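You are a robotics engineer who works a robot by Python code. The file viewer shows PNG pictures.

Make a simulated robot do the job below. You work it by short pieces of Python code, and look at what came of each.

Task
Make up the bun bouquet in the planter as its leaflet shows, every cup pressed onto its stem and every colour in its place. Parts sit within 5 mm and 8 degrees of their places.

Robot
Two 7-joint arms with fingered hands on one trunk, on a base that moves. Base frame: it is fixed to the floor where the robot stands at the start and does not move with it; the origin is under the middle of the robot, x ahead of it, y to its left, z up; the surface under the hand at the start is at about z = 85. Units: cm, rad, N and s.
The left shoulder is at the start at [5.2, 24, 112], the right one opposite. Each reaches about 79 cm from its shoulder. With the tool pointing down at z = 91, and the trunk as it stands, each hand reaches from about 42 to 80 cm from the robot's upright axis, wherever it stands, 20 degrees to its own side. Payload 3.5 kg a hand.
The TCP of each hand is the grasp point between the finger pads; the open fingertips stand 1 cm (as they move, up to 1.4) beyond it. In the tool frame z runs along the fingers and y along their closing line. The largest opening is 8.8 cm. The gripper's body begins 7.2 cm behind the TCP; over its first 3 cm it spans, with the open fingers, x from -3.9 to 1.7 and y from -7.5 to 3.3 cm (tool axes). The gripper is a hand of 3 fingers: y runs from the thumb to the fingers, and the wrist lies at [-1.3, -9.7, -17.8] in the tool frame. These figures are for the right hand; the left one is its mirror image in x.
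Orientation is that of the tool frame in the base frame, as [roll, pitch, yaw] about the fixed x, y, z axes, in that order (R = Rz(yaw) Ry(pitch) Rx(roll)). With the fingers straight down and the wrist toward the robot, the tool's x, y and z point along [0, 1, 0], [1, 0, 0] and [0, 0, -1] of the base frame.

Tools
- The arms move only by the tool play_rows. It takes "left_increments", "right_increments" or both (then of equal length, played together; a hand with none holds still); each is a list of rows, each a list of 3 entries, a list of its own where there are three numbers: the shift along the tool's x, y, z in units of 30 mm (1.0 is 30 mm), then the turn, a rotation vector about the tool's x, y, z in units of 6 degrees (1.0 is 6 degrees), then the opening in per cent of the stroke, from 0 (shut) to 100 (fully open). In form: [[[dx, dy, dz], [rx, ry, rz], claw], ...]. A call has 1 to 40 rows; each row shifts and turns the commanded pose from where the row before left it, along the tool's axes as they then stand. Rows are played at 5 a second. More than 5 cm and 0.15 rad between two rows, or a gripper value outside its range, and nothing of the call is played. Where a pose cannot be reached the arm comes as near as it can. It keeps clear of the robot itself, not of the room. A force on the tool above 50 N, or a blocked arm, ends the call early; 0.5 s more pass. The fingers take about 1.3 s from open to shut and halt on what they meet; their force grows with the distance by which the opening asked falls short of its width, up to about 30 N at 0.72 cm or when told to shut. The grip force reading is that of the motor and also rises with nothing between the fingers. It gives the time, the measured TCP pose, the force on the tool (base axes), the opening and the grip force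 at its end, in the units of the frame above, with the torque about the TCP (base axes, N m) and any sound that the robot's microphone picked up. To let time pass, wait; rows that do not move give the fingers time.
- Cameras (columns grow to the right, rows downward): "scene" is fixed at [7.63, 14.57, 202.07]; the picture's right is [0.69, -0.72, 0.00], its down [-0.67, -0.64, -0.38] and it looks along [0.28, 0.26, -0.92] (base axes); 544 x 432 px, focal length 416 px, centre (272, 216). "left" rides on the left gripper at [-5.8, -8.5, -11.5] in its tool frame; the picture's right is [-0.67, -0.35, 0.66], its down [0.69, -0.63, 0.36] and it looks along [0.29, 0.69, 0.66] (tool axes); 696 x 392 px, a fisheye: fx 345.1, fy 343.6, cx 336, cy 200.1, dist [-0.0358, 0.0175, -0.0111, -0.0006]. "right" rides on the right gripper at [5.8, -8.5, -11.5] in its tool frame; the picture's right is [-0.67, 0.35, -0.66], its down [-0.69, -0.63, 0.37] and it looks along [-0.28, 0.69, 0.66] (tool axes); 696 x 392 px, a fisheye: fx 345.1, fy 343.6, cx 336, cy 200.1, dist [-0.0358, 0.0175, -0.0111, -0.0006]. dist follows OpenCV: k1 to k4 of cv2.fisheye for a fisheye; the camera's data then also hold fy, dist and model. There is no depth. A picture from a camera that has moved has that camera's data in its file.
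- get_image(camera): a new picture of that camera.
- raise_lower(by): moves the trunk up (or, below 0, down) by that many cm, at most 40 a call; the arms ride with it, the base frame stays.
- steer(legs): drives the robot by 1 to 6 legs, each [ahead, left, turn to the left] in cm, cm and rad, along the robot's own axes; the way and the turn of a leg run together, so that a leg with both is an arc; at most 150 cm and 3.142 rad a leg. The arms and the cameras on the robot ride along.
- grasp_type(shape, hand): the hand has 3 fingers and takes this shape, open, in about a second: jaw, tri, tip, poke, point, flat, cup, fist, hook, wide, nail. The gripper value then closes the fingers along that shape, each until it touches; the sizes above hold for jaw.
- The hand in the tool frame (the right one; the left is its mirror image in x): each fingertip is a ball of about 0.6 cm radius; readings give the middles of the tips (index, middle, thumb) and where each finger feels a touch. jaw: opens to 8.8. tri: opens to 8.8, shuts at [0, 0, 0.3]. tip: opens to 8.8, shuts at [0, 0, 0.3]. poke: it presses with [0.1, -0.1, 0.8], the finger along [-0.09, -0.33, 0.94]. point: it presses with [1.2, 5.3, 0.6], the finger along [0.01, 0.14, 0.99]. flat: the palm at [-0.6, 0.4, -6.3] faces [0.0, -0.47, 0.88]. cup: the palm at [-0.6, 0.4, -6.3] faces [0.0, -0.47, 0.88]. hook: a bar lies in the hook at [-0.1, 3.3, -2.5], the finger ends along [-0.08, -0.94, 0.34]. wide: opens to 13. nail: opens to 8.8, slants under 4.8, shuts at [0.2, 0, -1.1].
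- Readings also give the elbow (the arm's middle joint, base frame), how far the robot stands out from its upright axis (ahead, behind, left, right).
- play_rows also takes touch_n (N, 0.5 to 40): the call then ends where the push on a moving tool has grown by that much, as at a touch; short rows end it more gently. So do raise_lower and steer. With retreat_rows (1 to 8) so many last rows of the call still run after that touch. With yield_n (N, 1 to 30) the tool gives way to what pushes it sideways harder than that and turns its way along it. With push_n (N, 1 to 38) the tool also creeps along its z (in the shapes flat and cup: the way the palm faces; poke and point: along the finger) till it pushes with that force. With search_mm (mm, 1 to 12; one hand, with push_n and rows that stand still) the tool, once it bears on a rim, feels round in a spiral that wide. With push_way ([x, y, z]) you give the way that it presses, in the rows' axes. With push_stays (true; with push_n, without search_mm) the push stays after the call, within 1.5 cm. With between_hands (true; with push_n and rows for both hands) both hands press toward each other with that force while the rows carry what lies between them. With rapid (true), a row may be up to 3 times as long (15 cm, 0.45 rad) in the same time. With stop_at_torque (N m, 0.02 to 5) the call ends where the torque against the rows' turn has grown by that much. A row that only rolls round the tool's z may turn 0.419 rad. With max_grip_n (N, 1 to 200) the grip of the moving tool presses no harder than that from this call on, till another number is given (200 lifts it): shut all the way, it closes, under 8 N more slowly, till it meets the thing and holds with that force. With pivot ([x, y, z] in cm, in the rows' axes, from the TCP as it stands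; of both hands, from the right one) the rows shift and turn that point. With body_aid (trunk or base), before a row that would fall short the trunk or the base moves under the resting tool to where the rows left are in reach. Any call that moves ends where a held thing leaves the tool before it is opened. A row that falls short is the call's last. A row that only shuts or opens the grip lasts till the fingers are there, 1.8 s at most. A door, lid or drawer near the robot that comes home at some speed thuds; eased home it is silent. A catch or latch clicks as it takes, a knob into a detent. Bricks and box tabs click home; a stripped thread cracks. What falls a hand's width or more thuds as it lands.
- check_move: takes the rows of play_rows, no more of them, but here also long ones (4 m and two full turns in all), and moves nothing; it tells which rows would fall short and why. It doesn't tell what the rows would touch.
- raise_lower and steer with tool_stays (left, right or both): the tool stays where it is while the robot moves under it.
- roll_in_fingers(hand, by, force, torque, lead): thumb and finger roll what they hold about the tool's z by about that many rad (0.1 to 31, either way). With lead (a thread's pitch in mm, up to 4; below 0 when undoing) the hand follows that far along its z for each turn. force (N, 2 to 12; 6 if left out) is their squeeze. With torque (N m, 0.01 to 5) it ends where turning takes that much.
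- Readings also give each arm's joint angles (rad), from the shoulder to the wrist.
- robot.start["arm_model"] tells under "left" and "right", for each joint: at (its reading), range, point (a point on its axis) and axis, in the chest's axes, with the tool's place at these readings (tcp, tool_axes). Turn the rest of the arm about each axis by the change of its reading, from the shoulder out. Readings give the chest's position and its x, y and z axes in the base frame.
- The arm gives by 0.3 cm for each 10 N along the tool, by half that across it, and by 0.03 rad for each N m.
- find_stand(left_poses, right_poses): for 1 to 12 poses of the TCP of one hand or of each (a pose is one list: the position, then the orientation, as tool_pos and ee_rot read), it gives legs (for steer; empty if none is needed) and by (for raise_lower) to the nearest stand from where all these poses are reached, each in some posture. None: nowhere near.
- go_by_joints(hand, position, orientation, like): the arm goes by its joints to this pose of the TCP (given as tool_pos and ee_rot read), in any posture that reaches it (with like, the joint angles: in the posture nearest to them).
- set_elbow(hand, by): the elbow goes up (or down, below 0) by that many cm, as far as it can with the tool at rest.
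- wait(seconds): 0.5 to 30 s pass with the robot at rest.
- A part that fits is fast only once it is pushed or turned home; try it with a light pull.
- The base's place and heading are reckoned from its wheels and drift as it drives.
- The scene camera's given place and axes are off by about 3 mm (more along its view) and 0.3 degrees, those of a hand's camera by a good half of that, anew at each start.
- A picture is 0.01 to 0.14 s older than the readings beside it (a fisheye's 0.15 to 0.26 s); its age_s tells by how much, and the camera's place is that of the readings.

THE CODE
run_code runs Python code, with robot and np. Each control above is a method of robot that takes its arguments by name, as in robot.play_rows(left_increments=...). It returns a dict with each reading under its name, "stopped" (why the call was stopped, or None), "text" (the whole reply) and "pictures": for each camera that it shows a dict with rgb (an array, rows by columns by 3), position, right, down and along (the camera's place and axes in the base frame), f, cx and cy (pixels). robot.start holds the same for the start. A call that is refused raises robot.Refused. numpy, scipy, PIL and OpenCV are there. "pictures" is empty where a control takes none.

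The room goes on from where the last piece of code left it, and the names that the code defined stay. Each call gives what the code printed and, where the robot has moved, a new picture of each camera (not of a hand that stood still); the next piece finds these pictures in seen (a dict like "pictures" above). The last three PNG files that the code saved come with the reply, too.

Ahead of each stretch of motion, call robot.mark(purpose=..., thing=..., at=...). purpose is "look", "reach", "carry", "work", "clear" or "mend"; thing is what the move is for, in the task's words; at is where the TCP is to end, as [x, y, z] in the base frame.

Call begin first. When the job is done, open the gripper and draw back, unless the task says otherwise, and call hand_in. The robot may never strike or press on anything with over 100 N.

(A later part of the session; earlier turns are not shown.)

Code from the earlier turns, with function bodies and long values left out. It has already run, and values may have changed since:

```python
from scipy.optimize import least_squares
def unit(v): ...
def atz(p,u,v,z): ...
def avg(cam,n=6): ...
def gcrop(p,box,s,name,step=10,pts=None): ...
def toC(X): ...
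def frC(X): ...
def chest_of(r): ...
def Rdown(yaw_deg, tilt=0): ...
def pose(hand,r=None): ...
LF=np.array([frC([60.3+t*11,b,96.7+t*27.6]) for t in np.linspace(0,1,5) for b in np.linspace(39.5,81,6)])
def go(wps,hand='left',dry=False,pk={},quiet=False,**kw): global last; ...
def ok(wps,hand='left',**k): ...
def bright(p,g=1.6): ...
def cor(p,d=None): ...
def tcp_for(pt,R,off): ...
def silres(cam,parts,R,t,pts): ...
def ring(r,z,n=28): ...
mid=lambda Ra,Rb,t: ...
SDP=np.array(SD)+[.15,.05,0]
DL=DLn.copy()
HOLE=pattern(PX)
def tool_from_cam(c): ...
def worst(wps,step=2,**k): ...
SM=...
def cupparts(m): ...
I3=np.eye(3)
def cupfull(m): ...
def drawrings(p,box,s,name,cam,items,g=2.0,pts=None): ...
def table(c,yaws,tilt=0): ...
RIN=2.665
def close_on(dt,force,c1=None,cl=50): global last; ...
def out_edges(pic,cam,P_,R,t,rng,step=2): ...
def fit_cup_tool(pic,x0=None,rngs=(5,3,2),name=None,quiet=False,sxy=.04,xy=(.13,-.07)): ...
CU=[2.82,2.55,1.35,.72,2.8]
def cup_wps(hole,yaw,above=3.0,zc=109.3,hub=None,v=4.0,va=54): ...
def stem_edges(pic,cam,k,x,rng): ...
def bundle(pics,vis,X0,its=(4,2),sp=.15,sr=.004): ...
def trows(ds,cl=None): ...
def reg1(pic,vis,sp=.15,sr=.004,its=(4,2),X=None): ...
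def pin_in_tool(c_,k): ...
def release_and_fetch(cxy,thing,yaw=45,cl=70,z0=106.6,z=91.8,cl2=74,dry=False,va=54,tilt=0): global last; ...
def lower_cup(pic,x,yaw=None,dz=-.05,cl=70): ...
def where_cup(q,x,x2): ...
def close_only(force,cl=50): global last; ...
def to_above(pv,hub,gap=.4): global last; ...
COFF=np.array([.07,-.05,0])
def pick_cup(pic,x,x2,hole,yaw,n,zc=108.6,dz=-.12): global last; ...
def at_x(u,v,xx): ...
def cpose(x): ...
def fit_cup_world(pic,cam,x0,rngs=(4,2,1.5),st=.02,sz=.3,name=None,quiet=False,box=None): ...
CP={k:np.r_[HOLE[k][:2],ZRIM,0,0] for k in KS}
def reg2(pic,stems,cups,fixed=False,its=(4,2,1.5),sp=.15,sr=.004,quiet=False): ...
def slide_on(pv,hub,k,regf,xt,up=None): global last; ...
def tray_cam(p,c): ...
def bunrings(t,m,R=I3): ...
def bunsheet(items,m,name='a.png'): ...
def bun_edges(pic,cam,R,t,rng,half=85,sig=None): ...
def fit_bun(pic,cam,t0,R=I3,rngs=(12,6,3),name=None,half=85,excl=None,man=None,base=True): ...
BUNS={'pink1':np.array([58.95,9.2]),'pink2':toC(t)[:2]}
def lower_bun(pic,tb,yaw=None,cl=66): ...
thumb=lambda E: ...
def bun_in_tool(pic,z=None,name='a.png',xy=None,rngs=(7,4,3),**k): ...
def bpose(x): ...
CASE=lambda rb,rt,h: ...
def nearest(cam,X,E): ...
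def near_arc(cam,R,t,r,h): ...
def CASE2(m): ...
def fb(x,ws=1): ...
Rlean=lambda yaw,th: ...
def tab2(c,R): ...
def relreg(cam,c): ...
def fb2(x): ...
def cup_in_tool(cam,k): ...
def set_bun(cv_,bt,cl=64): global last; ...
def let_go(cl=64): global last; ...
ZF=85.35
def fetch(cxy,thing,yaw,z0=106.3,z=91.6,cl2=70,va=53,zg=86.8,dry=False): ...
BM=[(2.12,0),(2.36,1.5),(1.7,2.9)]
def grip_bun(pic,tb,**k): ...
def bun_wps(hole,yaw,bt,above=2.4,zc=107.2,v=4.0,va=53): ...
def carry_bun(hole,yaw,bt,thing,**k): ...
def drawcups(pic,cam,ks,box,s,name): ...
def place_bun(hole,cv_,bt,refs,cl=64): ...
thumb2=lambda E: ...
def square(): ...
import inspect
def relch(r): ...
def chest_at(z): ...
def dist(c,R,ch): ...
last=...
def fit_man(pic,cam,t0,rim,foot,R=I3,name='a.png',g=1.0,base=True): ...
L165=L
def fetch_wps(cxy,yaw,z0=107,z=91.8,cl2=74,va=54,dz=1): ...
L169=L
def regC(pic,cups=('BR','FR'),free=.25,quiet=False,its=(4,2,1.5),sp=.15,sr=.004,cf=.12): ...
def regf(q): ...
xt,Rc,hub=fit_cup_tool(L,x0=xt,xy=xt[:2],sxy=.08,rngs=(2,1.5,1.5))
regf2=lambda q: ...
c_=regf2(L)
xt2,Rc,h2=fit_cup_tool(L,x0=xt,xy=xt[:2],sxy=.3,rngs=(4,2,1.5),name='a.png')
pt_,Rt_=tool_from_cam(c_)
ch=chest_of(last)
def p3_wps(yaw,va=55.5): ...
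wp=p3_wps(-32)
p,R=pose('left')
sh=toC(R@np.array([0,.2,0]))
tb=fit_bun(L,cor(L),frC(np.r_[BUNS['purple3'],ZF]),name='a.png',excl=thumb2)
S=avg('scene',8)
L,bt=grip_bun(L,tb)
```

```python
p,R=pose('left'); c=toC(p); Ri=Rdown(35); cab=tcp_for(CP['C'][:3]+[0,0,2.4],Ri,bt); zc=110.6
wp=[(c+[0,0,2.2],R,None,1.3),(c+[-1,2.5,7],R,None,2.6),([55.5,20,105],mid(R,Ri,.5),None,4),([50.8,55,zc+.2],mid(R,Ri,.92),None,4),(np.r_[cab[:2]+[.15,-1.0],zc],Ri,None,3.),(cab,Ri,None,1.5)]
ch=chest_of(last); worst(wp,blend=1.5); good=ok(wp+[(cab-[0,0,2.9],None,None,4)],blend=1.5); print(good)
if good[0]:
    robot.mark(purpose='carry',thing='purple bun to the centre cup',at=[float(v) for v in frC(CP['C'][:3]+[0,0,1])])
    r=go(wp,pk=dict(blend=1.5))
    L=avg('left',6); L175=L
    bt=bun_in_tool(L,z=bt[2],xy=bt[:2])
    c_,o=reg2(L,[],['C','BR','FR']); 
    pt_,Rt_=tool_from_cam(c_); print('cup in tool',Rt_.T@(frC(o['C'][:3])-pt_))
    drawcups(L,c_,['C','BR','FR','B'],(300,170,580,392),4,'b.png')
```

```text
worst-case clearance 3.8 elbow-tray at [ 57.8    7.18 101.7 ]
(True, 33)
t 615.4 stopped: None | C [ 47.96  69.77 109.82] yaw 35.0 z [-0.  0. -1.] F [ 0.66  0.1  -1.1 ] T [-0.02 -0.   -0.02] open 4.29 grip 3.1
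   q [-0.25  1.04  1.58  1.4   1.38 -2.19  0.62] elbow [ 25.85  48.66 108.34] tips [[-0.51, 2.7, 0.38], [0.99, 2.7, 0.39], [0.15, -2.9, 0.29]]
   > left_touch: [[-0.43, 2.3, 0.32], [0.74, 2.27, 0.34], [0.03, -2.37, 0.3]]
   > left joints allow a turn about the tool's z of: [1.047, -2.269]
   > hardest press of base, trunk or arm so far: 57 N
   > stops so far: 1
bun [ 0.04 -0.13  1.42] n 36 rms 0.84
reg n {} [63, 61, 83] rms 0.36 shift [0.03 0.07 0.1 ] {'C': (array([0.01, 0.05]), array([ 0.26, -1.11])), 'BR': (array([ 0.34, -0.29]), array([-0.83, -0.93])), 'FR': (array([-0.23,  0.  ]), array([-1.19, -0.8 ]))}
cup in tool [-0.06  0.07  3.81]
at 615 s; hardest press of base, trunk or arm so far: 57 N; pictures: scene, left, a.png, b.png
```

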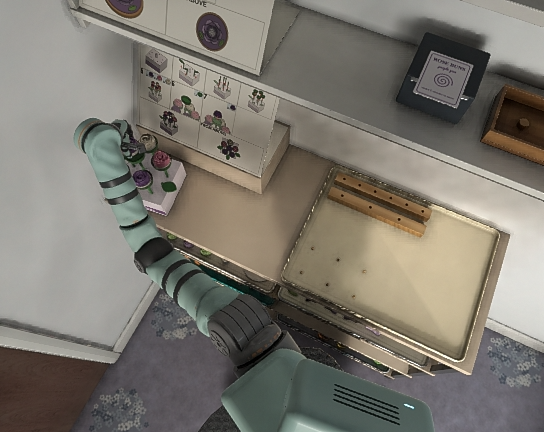

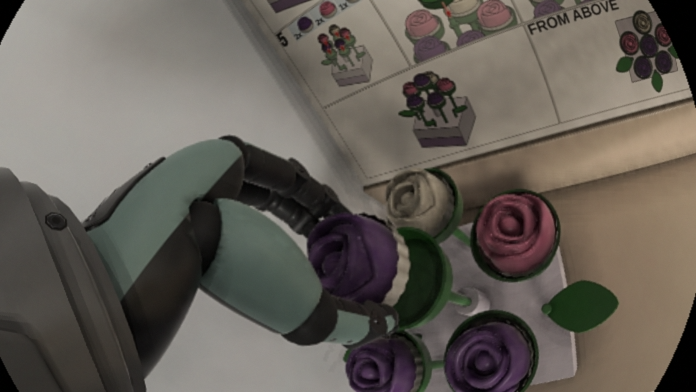

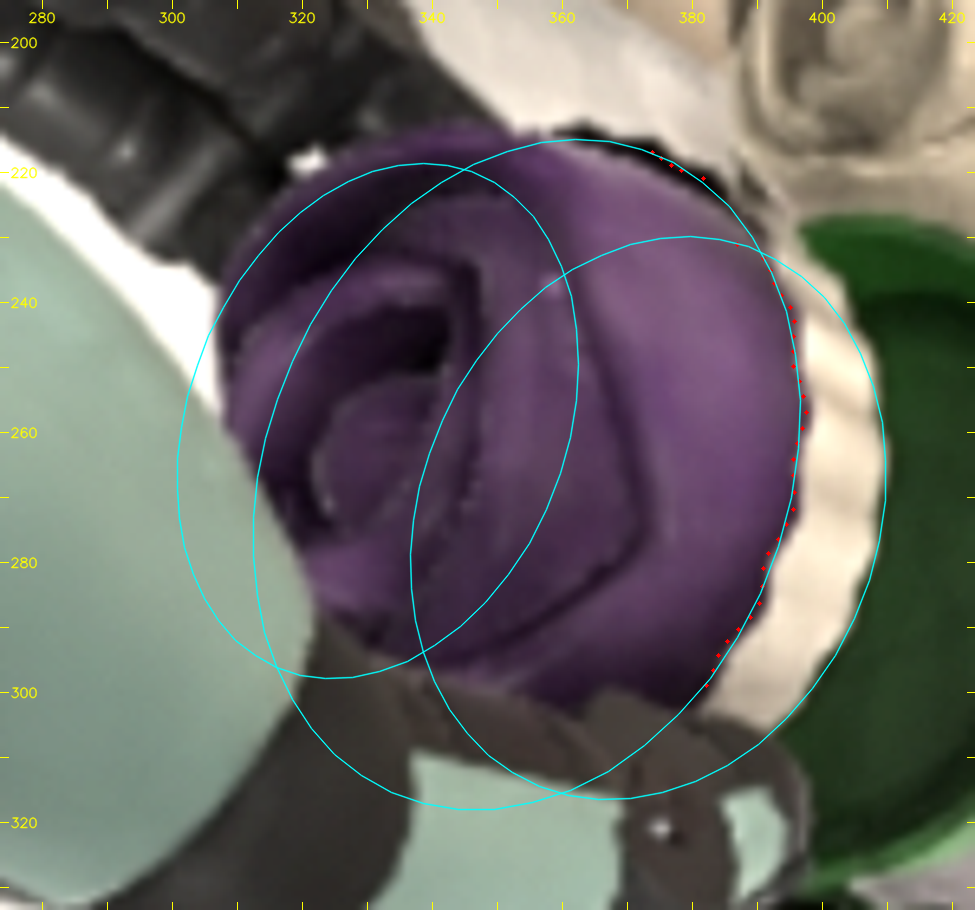

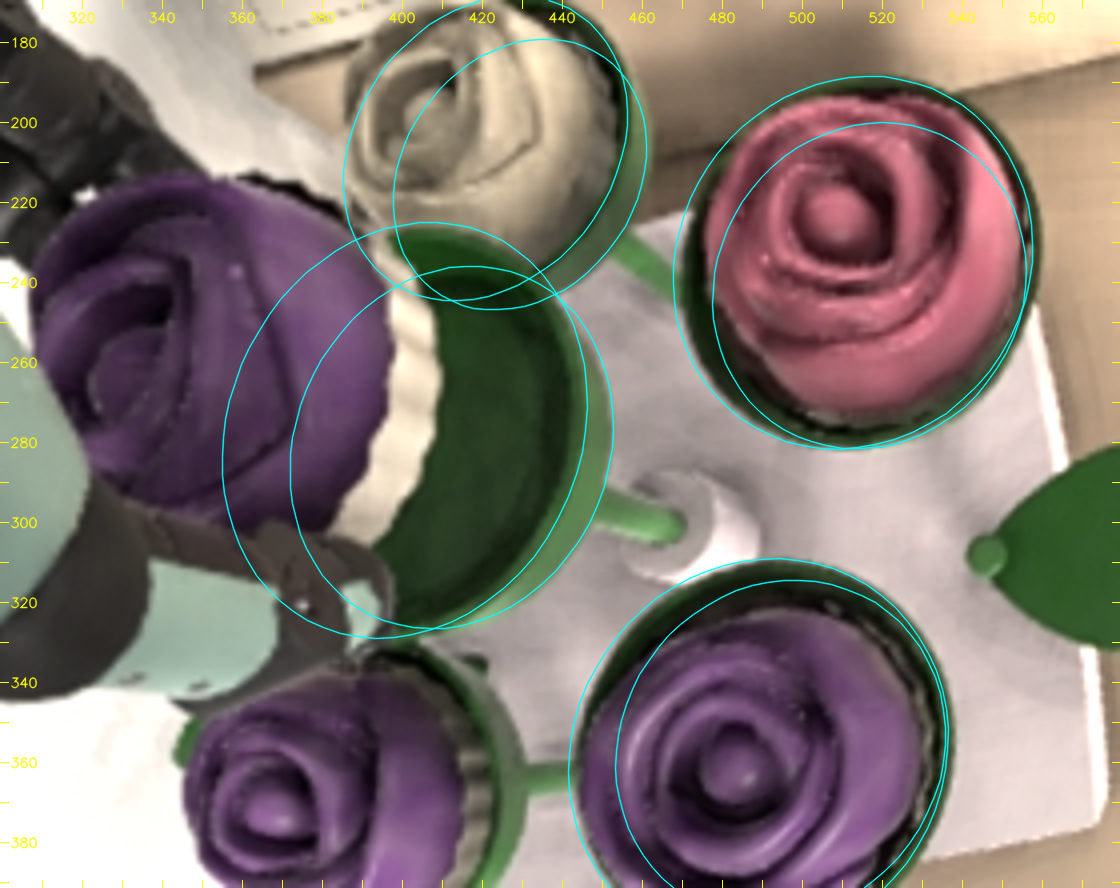

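```python
CP.update(o); cv_=cup_in_tool(c_,'C')
L,done=place_bun('C',cv_,bt,['C','BR','FR']); L176=L; print(done)
```

```text
cup rim in tool [-0.06  0.07  3.81]
move [-0.1   0.21  2.04]
reg n {} [56, 74, 81] rms 0.43 shift [ 0.03 -0.07  0.12] {'C': (array([0.01, 0.05]), array([ 0.26, -1.12])), 'BR': (array([ 0.34, -0.29]), array([-0.84, -0.93])), 'FR': (array([-0.23,  0.  ]), array([-1.2 , -0.79]))}
cup rim in tool [ 0.22 -0.04  1.82]
t 618.3 stopped: stopped in row 4 (left hand): the force on the tool changed by as much as was asked; the commanded pose now lies on the row's line, as far along as the tool got | C [ 48.41  69.86 106.95] yaw 35.0 z [ 0.  0. -1.] F [-0.8   0.46  1.7 ] T [ 0.01 -0.03  0.01] open 4.29 grip 2.9
   q [-0.22  0.98  1.55  1.41  1.31 -2.12  0.56] elbow [ 25.79  47.93 106.78] tips [[-0.51, 2.7, 0.38], [0.98, 2.65, 0.23], [0.05, -2.97, 0.33]]
   > left_touch: [[-0.51, 2.32, 0.31], [0.69, 2.43, 0.79], [-0.03, -2.35, 0.26]]
   > left joints allow a turn about the tool's z of: [1.047, -2.269]
   > hardest press of base, trunk or arm so far: 57 N
   > stops so far: 1
   > stopped in row 4 (left hand): the force on the tool changed by as much as was asked; the commanded pose now lies on the row's line, as far along as the tool got
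reg n {} [63, 67, 85] rms 0.39 shift [-0.01 -0.18  0.14] {'C': (array([0.01, 0.05]), array([ 0.26, -1.11])), 'BR': (array([ 0.34, -0.29]), array([-0.81, -0.92])), 'FR': (array([-0.22,  0.01]), array([-1.2 , -0.79]))}
cup rim in tool [ 0.07 -0.16  0.98]
t 619.5 stopped: None | C [ 48.43  69.82 106.78] yaw 35.0 z [-0.  0. -1.] F [ 0.1  -0.03  0.8 ] T [ 0.03 -0.02  0.03] open 5.95 grip 0.1
   q [-0.22  0.98  1.55  1.41  1.31 -2.12  0.56] elbow [ 25.79  47.93 106.78] tips [[-0.47, 3.43, 0.51], [1.04, 3.45, 0.36], [-0.01, -3.48, 0.27]]
   > left joints allow a turn about the tool's z of: [1.047, -2.269]
   > hardest press of base, trunk or arm so far: 57 N
   > stops so far: 1
True
at 620 s; hardest press of base, trunk or arm so far: 57 N; pictures: scene, left, a.png, b.png
```

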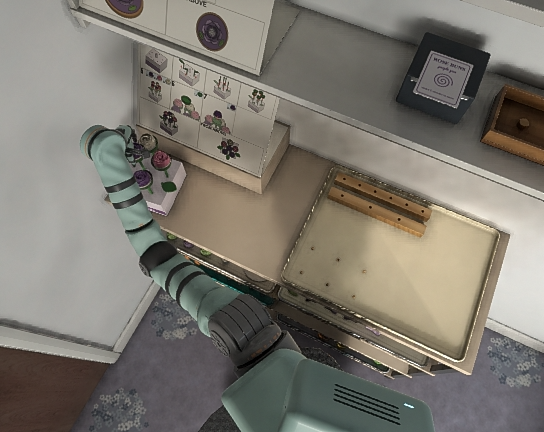

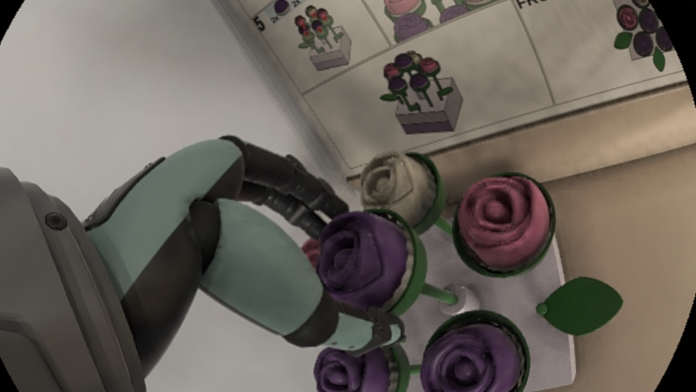

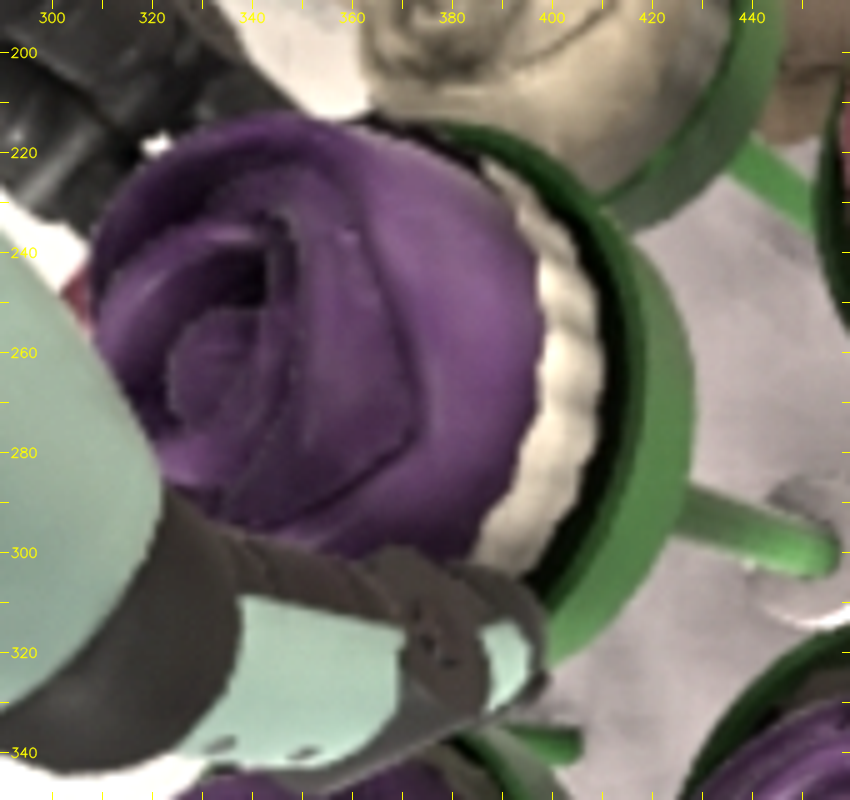

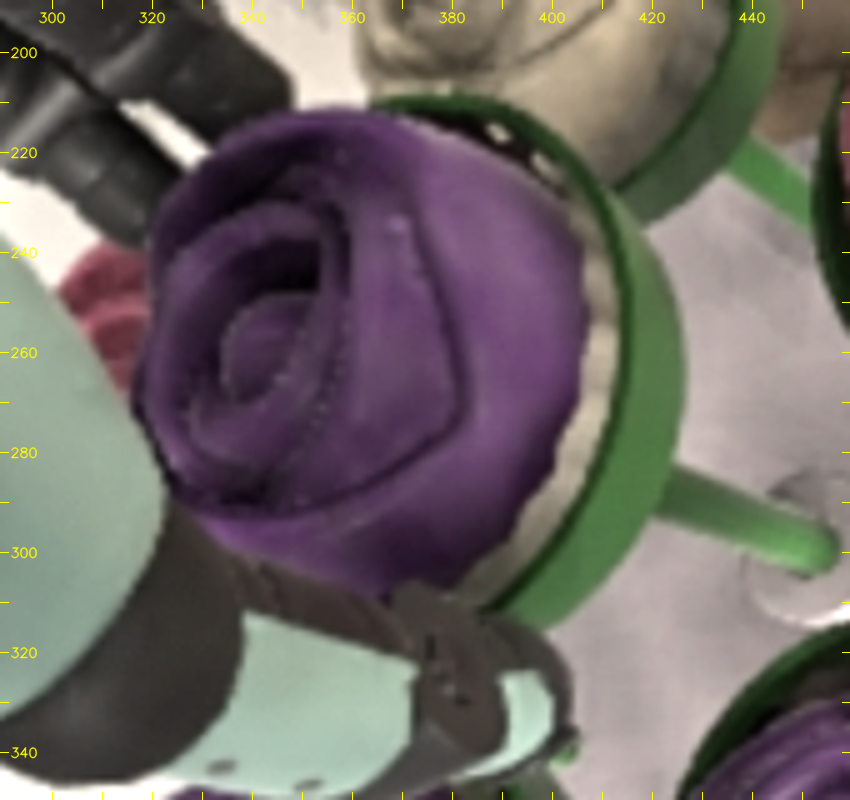

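```python
p,R=pose('left'); c=toC(p); sh=toC(R@np.array([0,.15,0]))
wp=[(c+sh+[0,0,1.3],R,70,1.0),(c+sh+[0,0,4.2],R,80,2.2),([41.5,63.5,116.5],Rdown(48),100,3)]
ch=chest_of(last); worst(wp,blend=1.2); print(ok(wp,blend=1.2))
robot.mark(purpose='clear',thing='the finished bouquet',at=[float(v) for v in frC([41.5,63.5,116.5])])
r=go(wp,pk=dict(blend=1.2))
L=avg('left',10); L177=L
gcrop(bright(L,1.7),(330,120,600,392),4,'a.png',step=20)
```

```text
worst-case clearance 7.8 fore-leaves at [ 48.46  69.85 107.1 ]
(True, 8)
t 621.6 stopped: None | C [ 41.44  63.45 116.75] yaw 48.2 z [-0.01 -0.   -1.  ] F [ 0.06  0.19 -0.1 ] T [ 0.02 -0.02  0.02] open 8.49 grip 0.0
   q [-0.71  0.99  1.68  1.79  1.86 -2.45  1.36] elbow [ 16.46  50.98 112.71] tips [[-0.4, 4.86, 0.21], [0.87, 4.97, 0.28], [0.02, -5.11, 0.12]]
   > left joints allow a turn about the tool's z of: [1.571, -0.873]
   > hardest press of base, trunk or arm so far: 57 N
   > stops so far: 1
at 622 s; hardest press of base, trunk or arm so far: 57 N; pictures: scene, left, a.png
```

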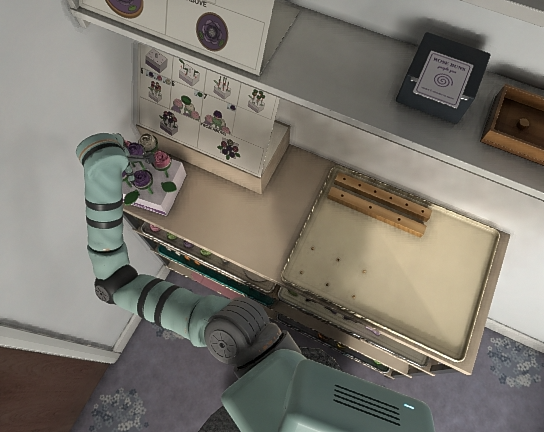

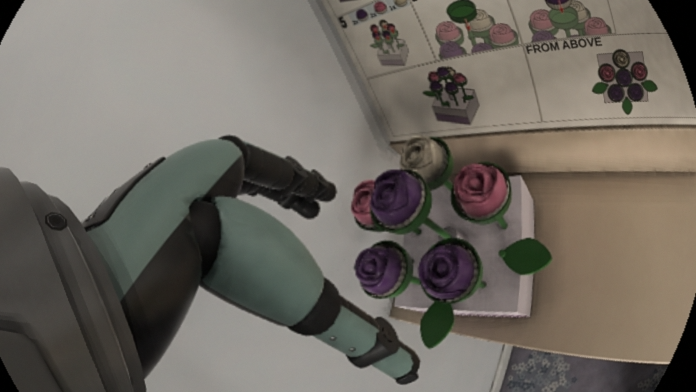

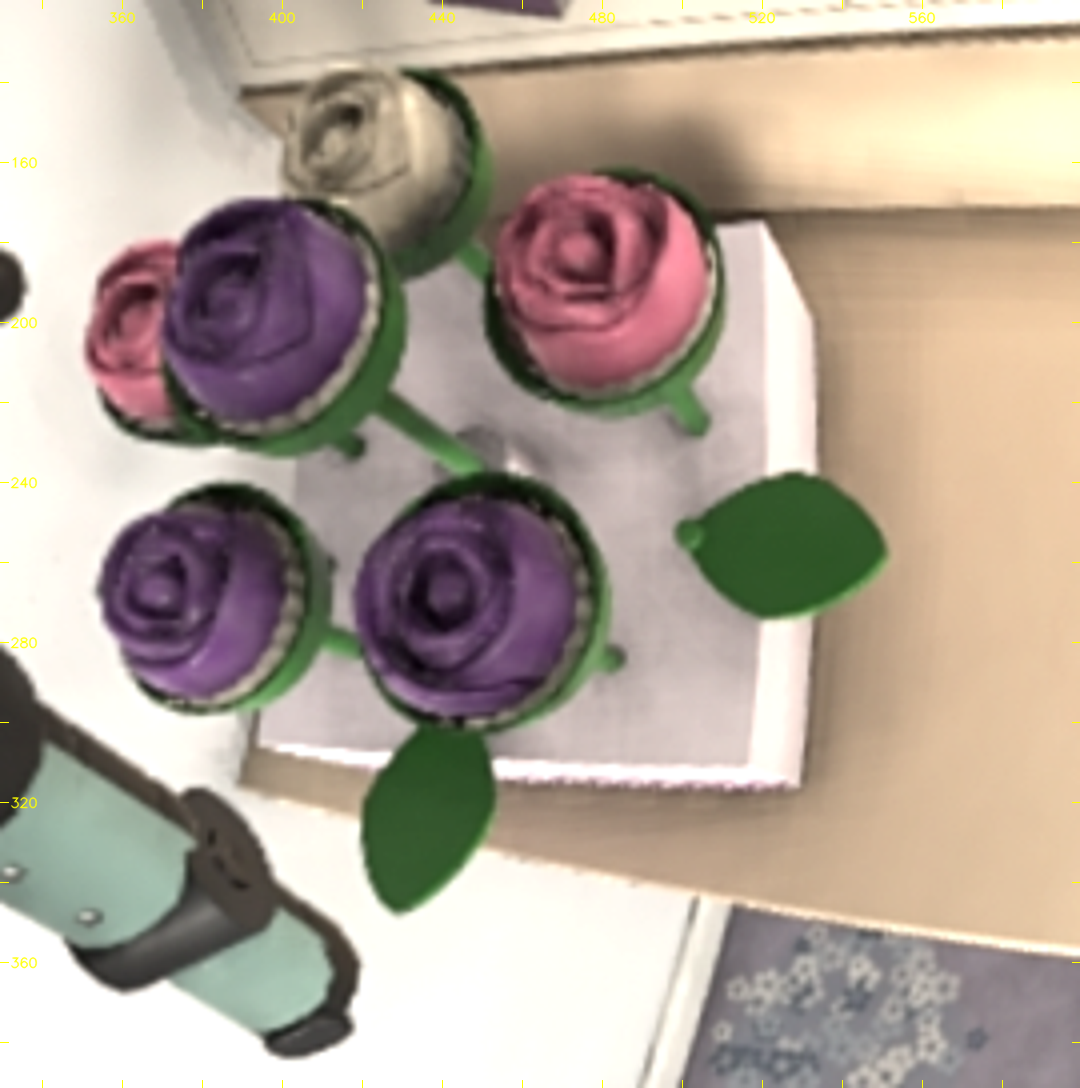

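```python
c_,o=reg2(L,[],['C','B','BR','FR','FL'])
buds={'C':(386.5,194.5),'B':(412.5,156),'BR':(474,183),'FR':(441.5,267.5),'FL':(369.5,267),'BL':(364.5,200.5)}
for k,uv in buds.items():
    cp=o.get(k,CP[k]); b=toC(atz(c_,*uv,cp[2]-1.15+2.65)); print(k,'cup-hole',cp[:2]-HOLE[k][:2],'tilt',np.degrees(cp[3:]),'bud-cup',b[:2]-cp[:2],'bud-hole',b[:2]-HOLE[k][:2])
items=[]
for k in buds:
    cp=o.get(k,CP[k]); items+=bunrings(frC(cp[:3]-[0,0,1.15]),BM,I3)[1:]
drawrings(L,(340,125,530,315),5.5,'a.png',c_,items,1.7)
gcrop(bright(L,1.5),(575,35,675,125),10,'b.png')
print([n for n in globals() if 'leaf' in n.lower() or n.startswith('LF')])
```

```text
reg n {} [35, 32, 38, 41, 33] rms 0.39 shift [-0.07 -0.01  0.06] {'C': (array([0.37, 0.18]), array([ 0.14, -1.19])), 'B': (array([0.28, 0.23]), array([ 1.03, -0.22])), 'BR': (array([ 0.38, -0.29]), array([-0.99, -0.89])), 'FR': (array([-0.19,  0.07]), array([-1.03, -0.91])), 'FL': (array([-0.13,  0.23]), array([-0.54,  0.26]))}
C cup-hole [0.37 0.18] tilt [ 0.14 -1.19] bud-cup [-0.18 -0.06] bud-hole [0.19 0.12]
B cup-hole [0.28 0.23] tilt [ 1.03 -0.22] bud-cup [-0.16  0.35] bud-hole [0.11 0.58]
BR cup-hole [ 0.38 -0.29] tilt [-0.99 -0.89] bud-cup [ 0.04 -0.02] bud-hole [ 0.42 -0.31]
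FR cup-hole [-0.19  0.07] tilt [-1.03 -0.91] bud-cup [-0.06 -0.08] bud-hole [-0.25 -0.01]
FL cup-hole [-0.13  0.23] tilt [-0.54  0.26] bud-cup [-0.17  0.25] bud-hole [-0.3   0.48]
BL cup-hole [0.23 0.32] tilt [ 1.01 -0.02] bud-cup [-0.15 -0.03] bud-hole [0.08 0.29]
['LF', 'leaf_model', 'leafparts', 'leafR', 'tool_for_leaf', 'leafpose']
at 622 s; hardest press of base, trunk or arm so far: 57 N; pictures: a.png, b.png
```

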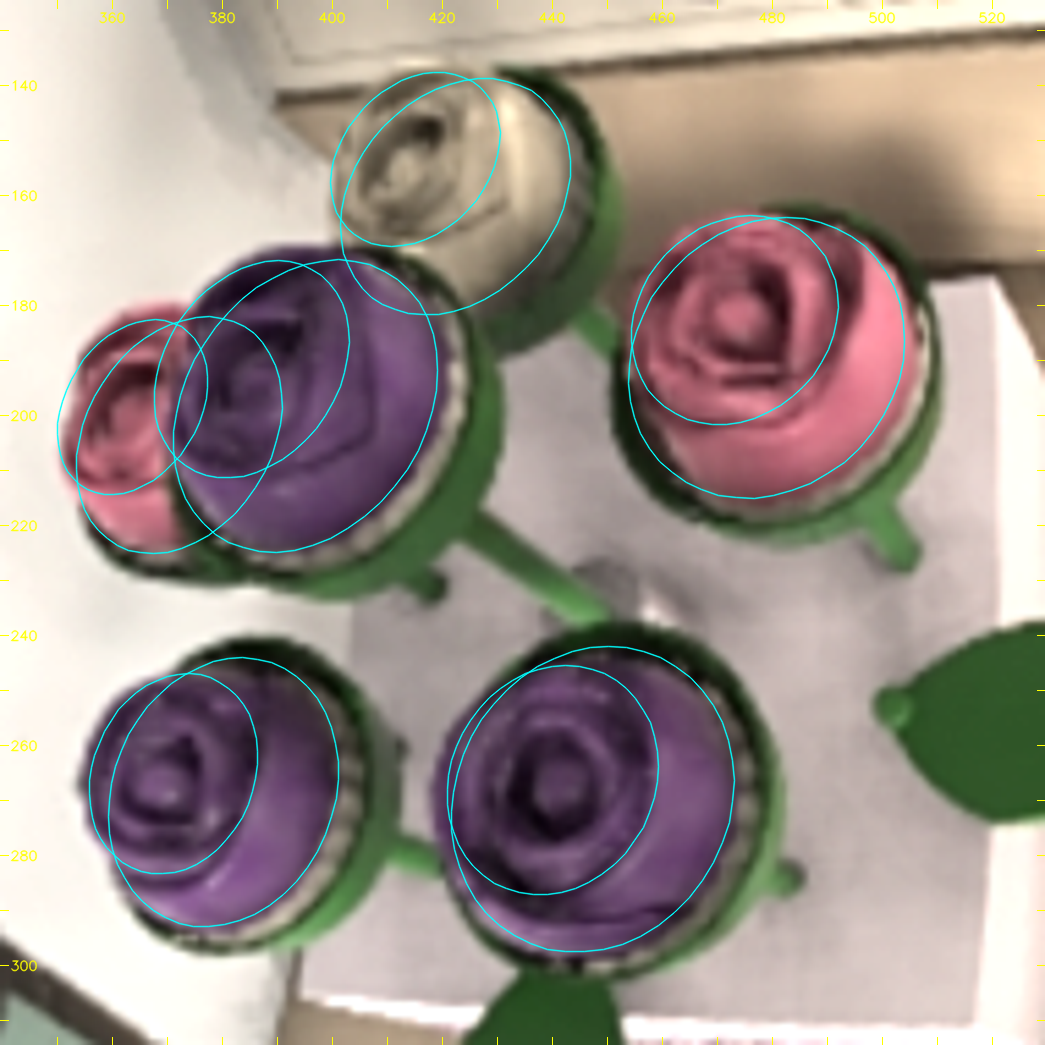

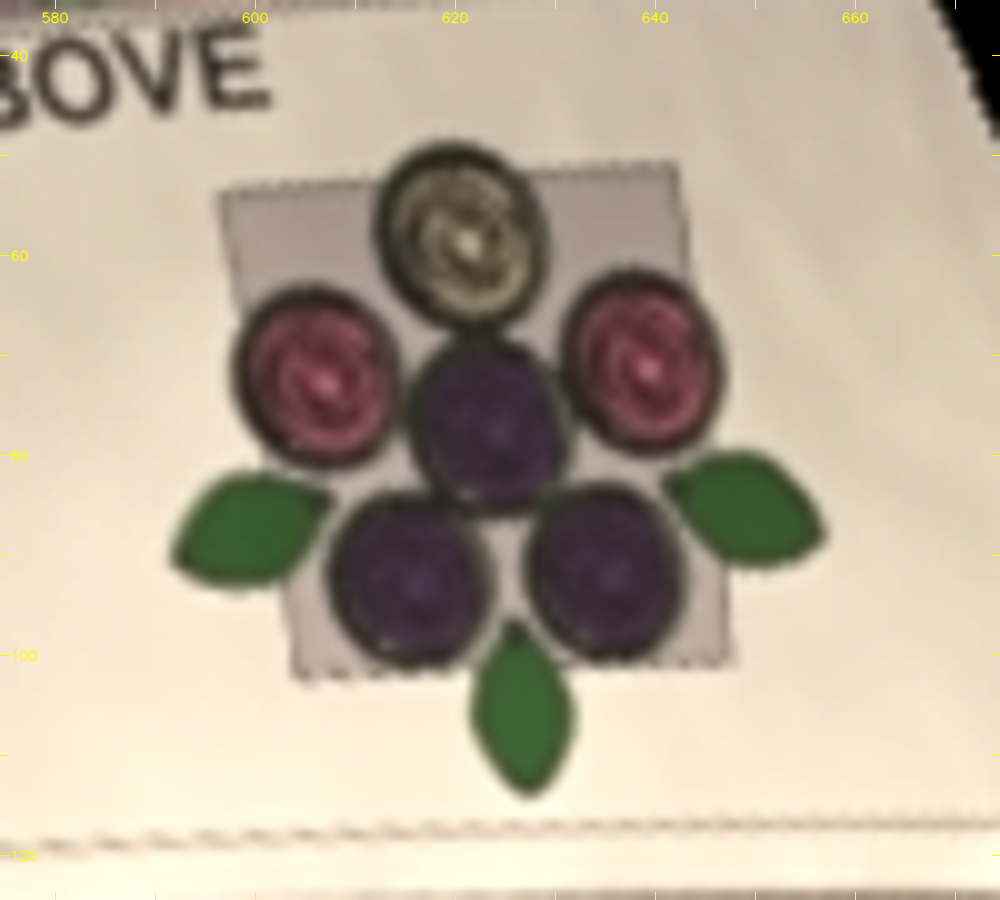

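```python
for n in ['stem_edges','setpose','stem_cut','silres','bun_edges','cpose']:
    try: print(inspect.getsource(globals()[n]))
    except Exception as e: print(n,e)
print(SM,CU,RIN,SDP)
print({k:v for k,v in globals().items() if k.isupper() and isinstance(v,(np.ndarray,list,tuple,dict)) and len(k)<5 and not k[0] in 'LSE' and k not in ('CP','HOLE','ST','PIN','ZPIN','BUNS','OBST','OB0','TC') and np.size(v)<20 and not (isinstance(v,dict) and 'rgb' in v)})
print(LF)
```

```text
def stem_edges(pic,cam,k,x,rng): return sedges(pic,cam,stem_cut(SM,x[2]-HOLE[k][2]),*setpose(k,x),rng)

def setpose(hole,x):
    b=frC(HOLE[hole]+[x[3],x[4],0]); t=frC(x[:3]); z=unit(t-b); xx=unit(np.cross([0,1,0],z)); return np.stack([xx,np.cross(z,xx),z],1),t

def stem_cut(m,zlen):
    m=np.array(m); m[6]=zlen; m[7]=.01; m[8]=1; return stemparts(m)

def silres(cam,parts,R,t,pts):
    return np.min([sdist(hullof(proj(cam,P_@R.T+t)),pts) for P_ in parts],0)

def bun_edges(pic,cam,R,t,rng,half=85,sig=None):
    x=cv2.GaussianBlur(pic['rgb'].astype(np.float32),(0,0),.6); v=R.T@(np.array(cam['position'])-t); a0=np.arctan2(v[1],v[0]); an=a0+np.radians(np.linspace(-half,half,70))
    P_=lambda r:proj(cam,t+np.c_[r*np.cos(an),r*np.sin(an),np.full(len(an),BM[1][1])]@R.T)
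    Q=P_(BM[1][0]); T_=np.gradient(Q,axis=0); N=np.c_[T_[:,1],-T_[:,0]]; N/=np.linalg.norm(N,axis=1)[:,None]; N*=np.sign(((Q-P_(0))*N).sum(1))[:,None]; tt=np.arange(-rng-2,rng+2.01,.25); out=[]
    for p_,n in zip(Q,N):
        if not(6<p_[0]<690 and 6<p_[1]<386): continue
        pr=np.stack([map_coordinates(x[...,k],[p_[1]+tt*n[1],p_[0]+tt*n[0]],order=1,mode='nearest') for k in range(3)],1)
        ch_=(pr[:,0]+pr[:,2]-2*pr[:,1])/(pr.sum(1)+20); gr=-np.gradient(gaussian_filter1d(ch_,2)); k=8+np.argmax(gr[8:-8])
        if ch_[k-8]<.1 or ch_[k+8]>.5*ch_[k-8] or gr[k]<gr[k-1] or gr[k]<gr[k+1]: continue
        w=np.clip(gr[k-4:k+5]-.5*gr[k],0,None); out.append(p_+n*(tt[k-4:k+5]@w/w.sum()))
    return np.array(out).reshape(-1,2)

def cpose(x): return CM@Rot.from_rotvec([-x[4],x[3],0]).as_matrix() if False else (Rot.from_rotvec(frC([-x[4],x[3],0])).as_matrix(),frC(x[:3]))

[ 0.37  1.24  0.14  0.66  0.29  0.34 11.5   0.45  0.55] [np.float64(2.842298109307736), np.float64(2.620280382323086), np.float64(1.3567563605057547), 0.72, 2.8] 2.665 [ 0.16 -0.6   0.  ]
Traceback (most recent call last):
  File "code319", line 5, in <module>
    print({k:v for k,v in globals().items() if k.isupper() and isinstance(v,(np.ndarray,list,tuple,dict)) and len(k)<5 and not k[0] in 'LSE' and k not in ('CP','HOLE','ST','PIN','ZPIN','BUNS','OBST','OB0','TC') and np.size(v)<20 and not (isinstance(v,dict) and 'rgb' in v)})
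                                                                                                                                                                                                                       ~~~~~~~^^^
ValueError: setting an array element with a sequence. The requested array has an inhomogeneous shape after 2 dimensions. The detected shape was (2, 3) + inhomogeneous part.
at 622 s; hardest press of base, trunk or arm so far: 57 N; pictures: none, as the robot has not moved
```

```python
KS=['C','B','BR','FR','FL','BL']
ZR={k:(106.03 if k=='C' else 101.97) for k in KS}
def frame_of(k,l):
    # stem pivots about a point 1.4 below the hole's mouth; l = offset at rim height
    b=frC(np.r_[HOLE[k][:2],HOLE[k][2]-1.4]); t=frC(np.r_[HOLE[k][:2]+l,ZR[k]]); z=unit(t-b); xx=unit(np.cross([0,1,0],z)); return np.stack([xx,np.cross(z,xx),z],1),t
def shaft(k): 
    h=ZR[k]-HOLE[k][2]; return [np.vstack([ring(.34,-h,24),ring(.34,-3.2,24)])]
def joint(pics,l0,d0,its=(4,2.5,1.5),sp=.15,sr=.004):
    n=len(pics); y=np.r_[np.zeros(6*n),np.concatenate([l0[k] for k in KS]),np.concatenate([d0[k] for k in KS])]; y0=y.copy()
    Ll=lambda y,k:y[6*n+2*KS.index(k):][:2]; Dd=lambda y,k:y[6*n+12+2*KS.index(k):][:2]
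    def bunpose(y,k):
        R,t=frame_of(k,Ll(y,k)); return R,t-R[:,2]*1.15+frC(np.r_[Dd(y,k),0])
    for it,rng in enumerate(its):
        obs=[]
        for i,(pic,stems,cups,buns) in enumerate(pics):
            c_=cor(pic,DL+y[6*i:6*i+6])
            for k in stems:
                E=out_edges(pic,c_,shaft(k)[0],*frame_of(k,Ll(y,k)),rng,step=1.5)
                if len(E): obs.append((i,'s',k,E))
            for k in cups:
                E=out_edges(pic,c_,cupparts(CU)[0],*frame_of(k,Ll(y,k)),rng)
                if len(E): obs.append((i,'c',k,E))
            for k in buns:
                E=bun_edges(pic,c_,*bunpose(y,k),rng+1,half=70)
                if len(E)>5: obs.append((i,'b',k,E))
        def f(y,split=False):
            cs=[cor(p[0],DL+y[6*i:6*i+6]) for i,p in enumerate(pics)]
            r=[np.concatenate([np.r_[y[6*i:6*i+3]/sp,y[6*i+3:6*i+6]/sr] for i in range(n)]),(y[6*n:]-y0[6*n:])/.5]
            for i,ty,k,E in obs:
                if ty=='s': r.append((silres(cs[i],shaft(k),*frame_of(k,Ll(y,k)),E)-.1)/.6)
                elif ty=='c': r.append(silres(cs[i],cupparts(CU),*frame_of(k,Ll(y,k)),E)/.8)
                else: r.append(silres(cs[i],[ring(*BM[1],90)],*bunpose(y,k),E)/1.5)
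            return r if split else np.concatenate(r)
        s=least_squares(f,y,loss='soft_l1',x_scale=np.r_[np.tile([.1]*3+[.003]*3,n),np.full(24,.1)],max_nfev=15); y=s.x
    cov=np.linalg.inv(s.jac.T@s.jac); sd=np.sqrt(np.diag(cov))
    print('rms %.2f'%np.sqrt(np.mean(s.fun**2)),[(i,ty+k,len(E)) for i,ty,k,E in obs])
    for j,k in enumerate(KS):
        l=Ll(y,k); d=Dd(y,k); h=ZR[k]-HOLE[k][2]+1.4; foot=l*(h-1.15)/h+d; midb=l*(h+.3)/h+d
        print(k,'cup rim off',l,'%.2f'%np.linalg.norm(l),'sd',sd[6*n+2*j:][:2],'| bun in cup',d,'%.2f'%np.linalg.norm(d),'| bun foot off %.2f mid %.2f'%(np.linalg.norm(foot),np.linalg.norm(midb)),midb)
    return y,obs,[cor(p[0],DL+y[6*i:6*i+6]) for i,p in enumerate(pics)],{k:Ll(y,k).copy() for k in KS},{k:Dd(y,k).copy() for k in KS}
l0={k:(o.get(k,CP[k])[:2]-HOLE[k][:2]) for k in KS}; d0={k:np.zeros(2) for k in KS}
pics=[(L177,['C','B','BR','FR','FL','BL'],KS,['C','BR','FR','FL','BL']),(L176,['C','B','FL'],['C','B','BR','FR','FL'],['C','BR','FR','FL']),(L175,['B','FL'],['B','BR','FR','FL'],['BR','FR','FL']),(L169,['B','FL'],['B','BR','FR','FL'],['BR','FR','FL']),(L165,['B','BL'],['B','BR','BL'],['BR','BL'])]
import time; t0=time.time()
y,obs,cams,lfit,dfit=joint(pics,l0,d0); print(time.time()-t0)
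items=[]
for k in KS:
    R,t=frame_of(k,lfit[k]); items+=[ring(CU[0],0,64)@R.T+t,ring(.34,-(ZR[k]-HOLE[k][2]),24)@R.T+t]
drawrings(L177,(340,125,530,315),5.5,'a.png',cams[0],items,1.7,np.vstack([E for i,ty,k,E in obs if i==0]))
```

```text
rms 0.52 [(0, 'sC', 28), (0, 'sB', 13), (0, 'sBR', 15), (0, 'sFR', 11), (0, 'sFL', 12), (0, 'sBL', 12), (0, 'cC', 34), (0, 'cB', 29), (0, 'cBR', 37), (0, 'cFR', 42), (0, 'cFL', 33), (0, 'cBL', 3), (0, 'bC', 70), (0, 'bBR', 23), (0, 'bFR', 48), (0, 'bFL', 63), (0, 'bBL', 12), (1, 'sC', 38), (1, 'sB', 28), (1, 'sFL', 14), (1, 'cC', 65), (1, 'cB', 34), (1, 'cBR', 63), (1, 'cFR', 86), (1, 'cFL', 7), (1, 'bC', 52), (1, 'bBR', 58), (1, 'bFR', 18), (1, 'bFL', 30), (2, 'sB', 25), (2, 'sFL', 17), (2, 'cB', 30), (2, 'cBR', 59), (2, 'cFR', 82), (2, 'cFL', 11), (2, 'bBR', 55), (2, 'bFR', 18), (2, 'bFL', 45), (3, 'sB', 20), (3, 'sFL', 19), (3, 'cB', 38), (3, 'cBR', 70), (3, 'cFR', 75), (3, 'cFL', 14), (3, 'bBR', 50), (3, 'bFR', 24), (3, 'bFL', 44), (4, 'sB', 22), (4, 'sBL', 70), (4, 'cB', 42), (4, 'cBR', 200), (4, 'cBL', 9), (4, 'bBR', 56), (4, 'bBL', 23)]
C cup rim off [0.31 0.27] 0.41 sd [0.03 0.03] | bun in cup [ 0.02 -0.21] 0.21 | bun foot off 0.30 mid 0.34 [0.33 0.06]
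B cup rim off [0.24 0.3 ] 0.38 sd [0.02 0.02] | bun in cup [-0. -0.] 0.00 | bun foot off 0.34 mid 0.39 [0.24 0.3 ]
BR cup rim off [ 0.32 -0.17] 0.36 sd [0.02 0.02] | bun in cup [-0.13 -0.27] 0.30 | bun foot off 0.45 mid 0.49 [ 0.2  -0.45]
FR cup rim off [-0.23  0.15] 0.28 sd [0.02 0.02] | bun in cup [-0.11 -0.09] 0.15 | bun foot off 0.32 mid 0.36 [-0.35  0.06]
FL cup rim off [-0.18  0.33] 0.38 sd [0.03 0.02] | bun in cup [-0.11 -0.05] 0.12 | bun foot off 0.37 mid 0.42 [-0.3  0.3]
BL cup rim off [0.05 0.26] 0.27 sd [0.04 0.02] | bun in cup [0.14 0.08] 0.16 | bun foot off 0.37 mid 0.40 [0.19 0.35]
27.091034412384033
at 622 s; hardest press of base, trunk or arm so far: 57 N; pictures: a.png
```

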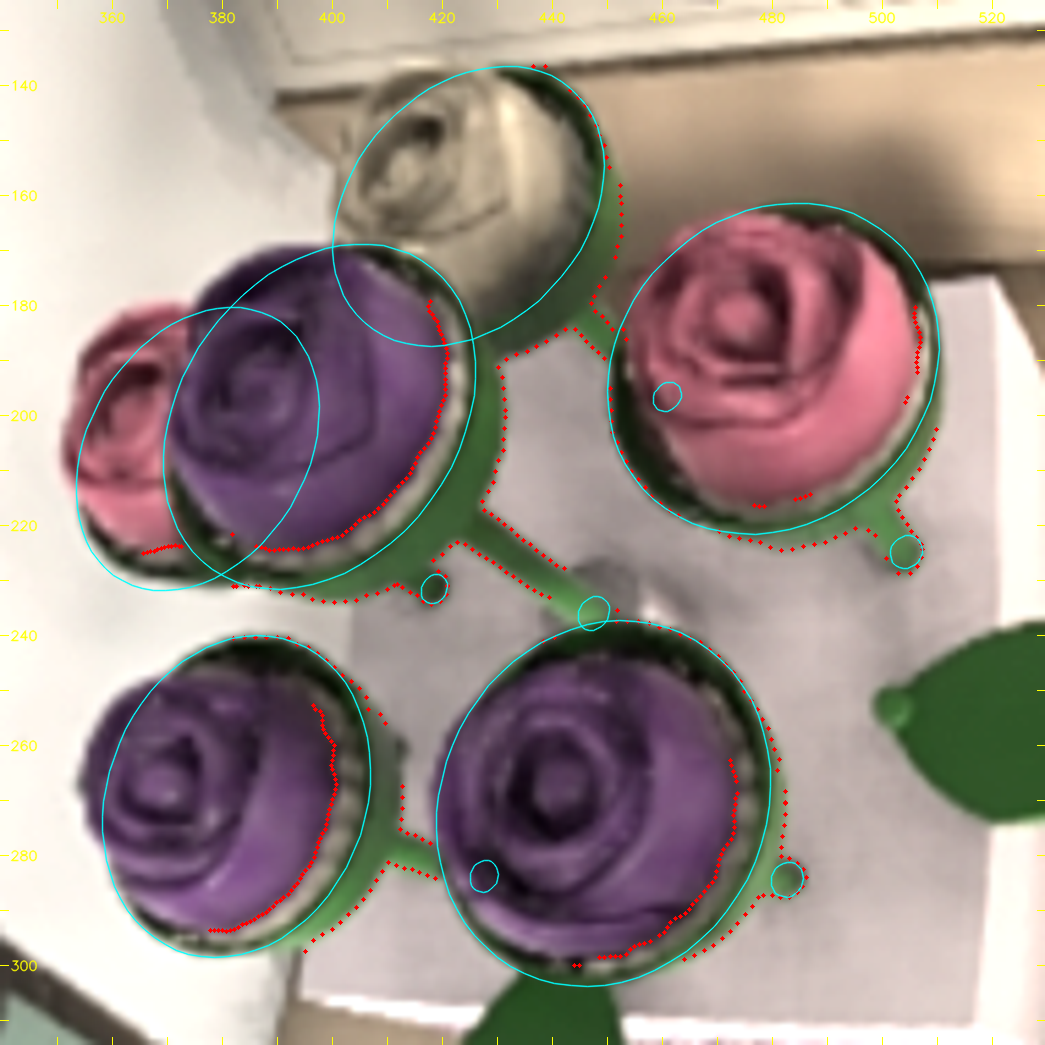

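```python
def bunitems(k,d):
    R,t=frame_of(k,lfit[k]); tb_=t-R[:,2]*1.15+frC(np.r_[d,0]); return [ring(*BM[1],90)@R.T+tb_,ring(.45,2.65,32)@R.T+tb_,ring(RIN,0,90)@R.T+t]
drawrings(L165,(425,220,595,392),6,'a.png',cams[4],bunitems('BR',[0,0]),2.0)
drawrings(L176,(345,135,460,245),9,'b.png',cams[1],bunitems('B',[0,0]),2.0)
drawrings(L165,(295,195,440,330),7.5,'c.png',cams[4],bunitems('B',[0,0]),2.0)
```

```text
at 622 s; hardest press of base, trunk or arm so far: 57 N; pictures: a.png, b.png, c.png
```

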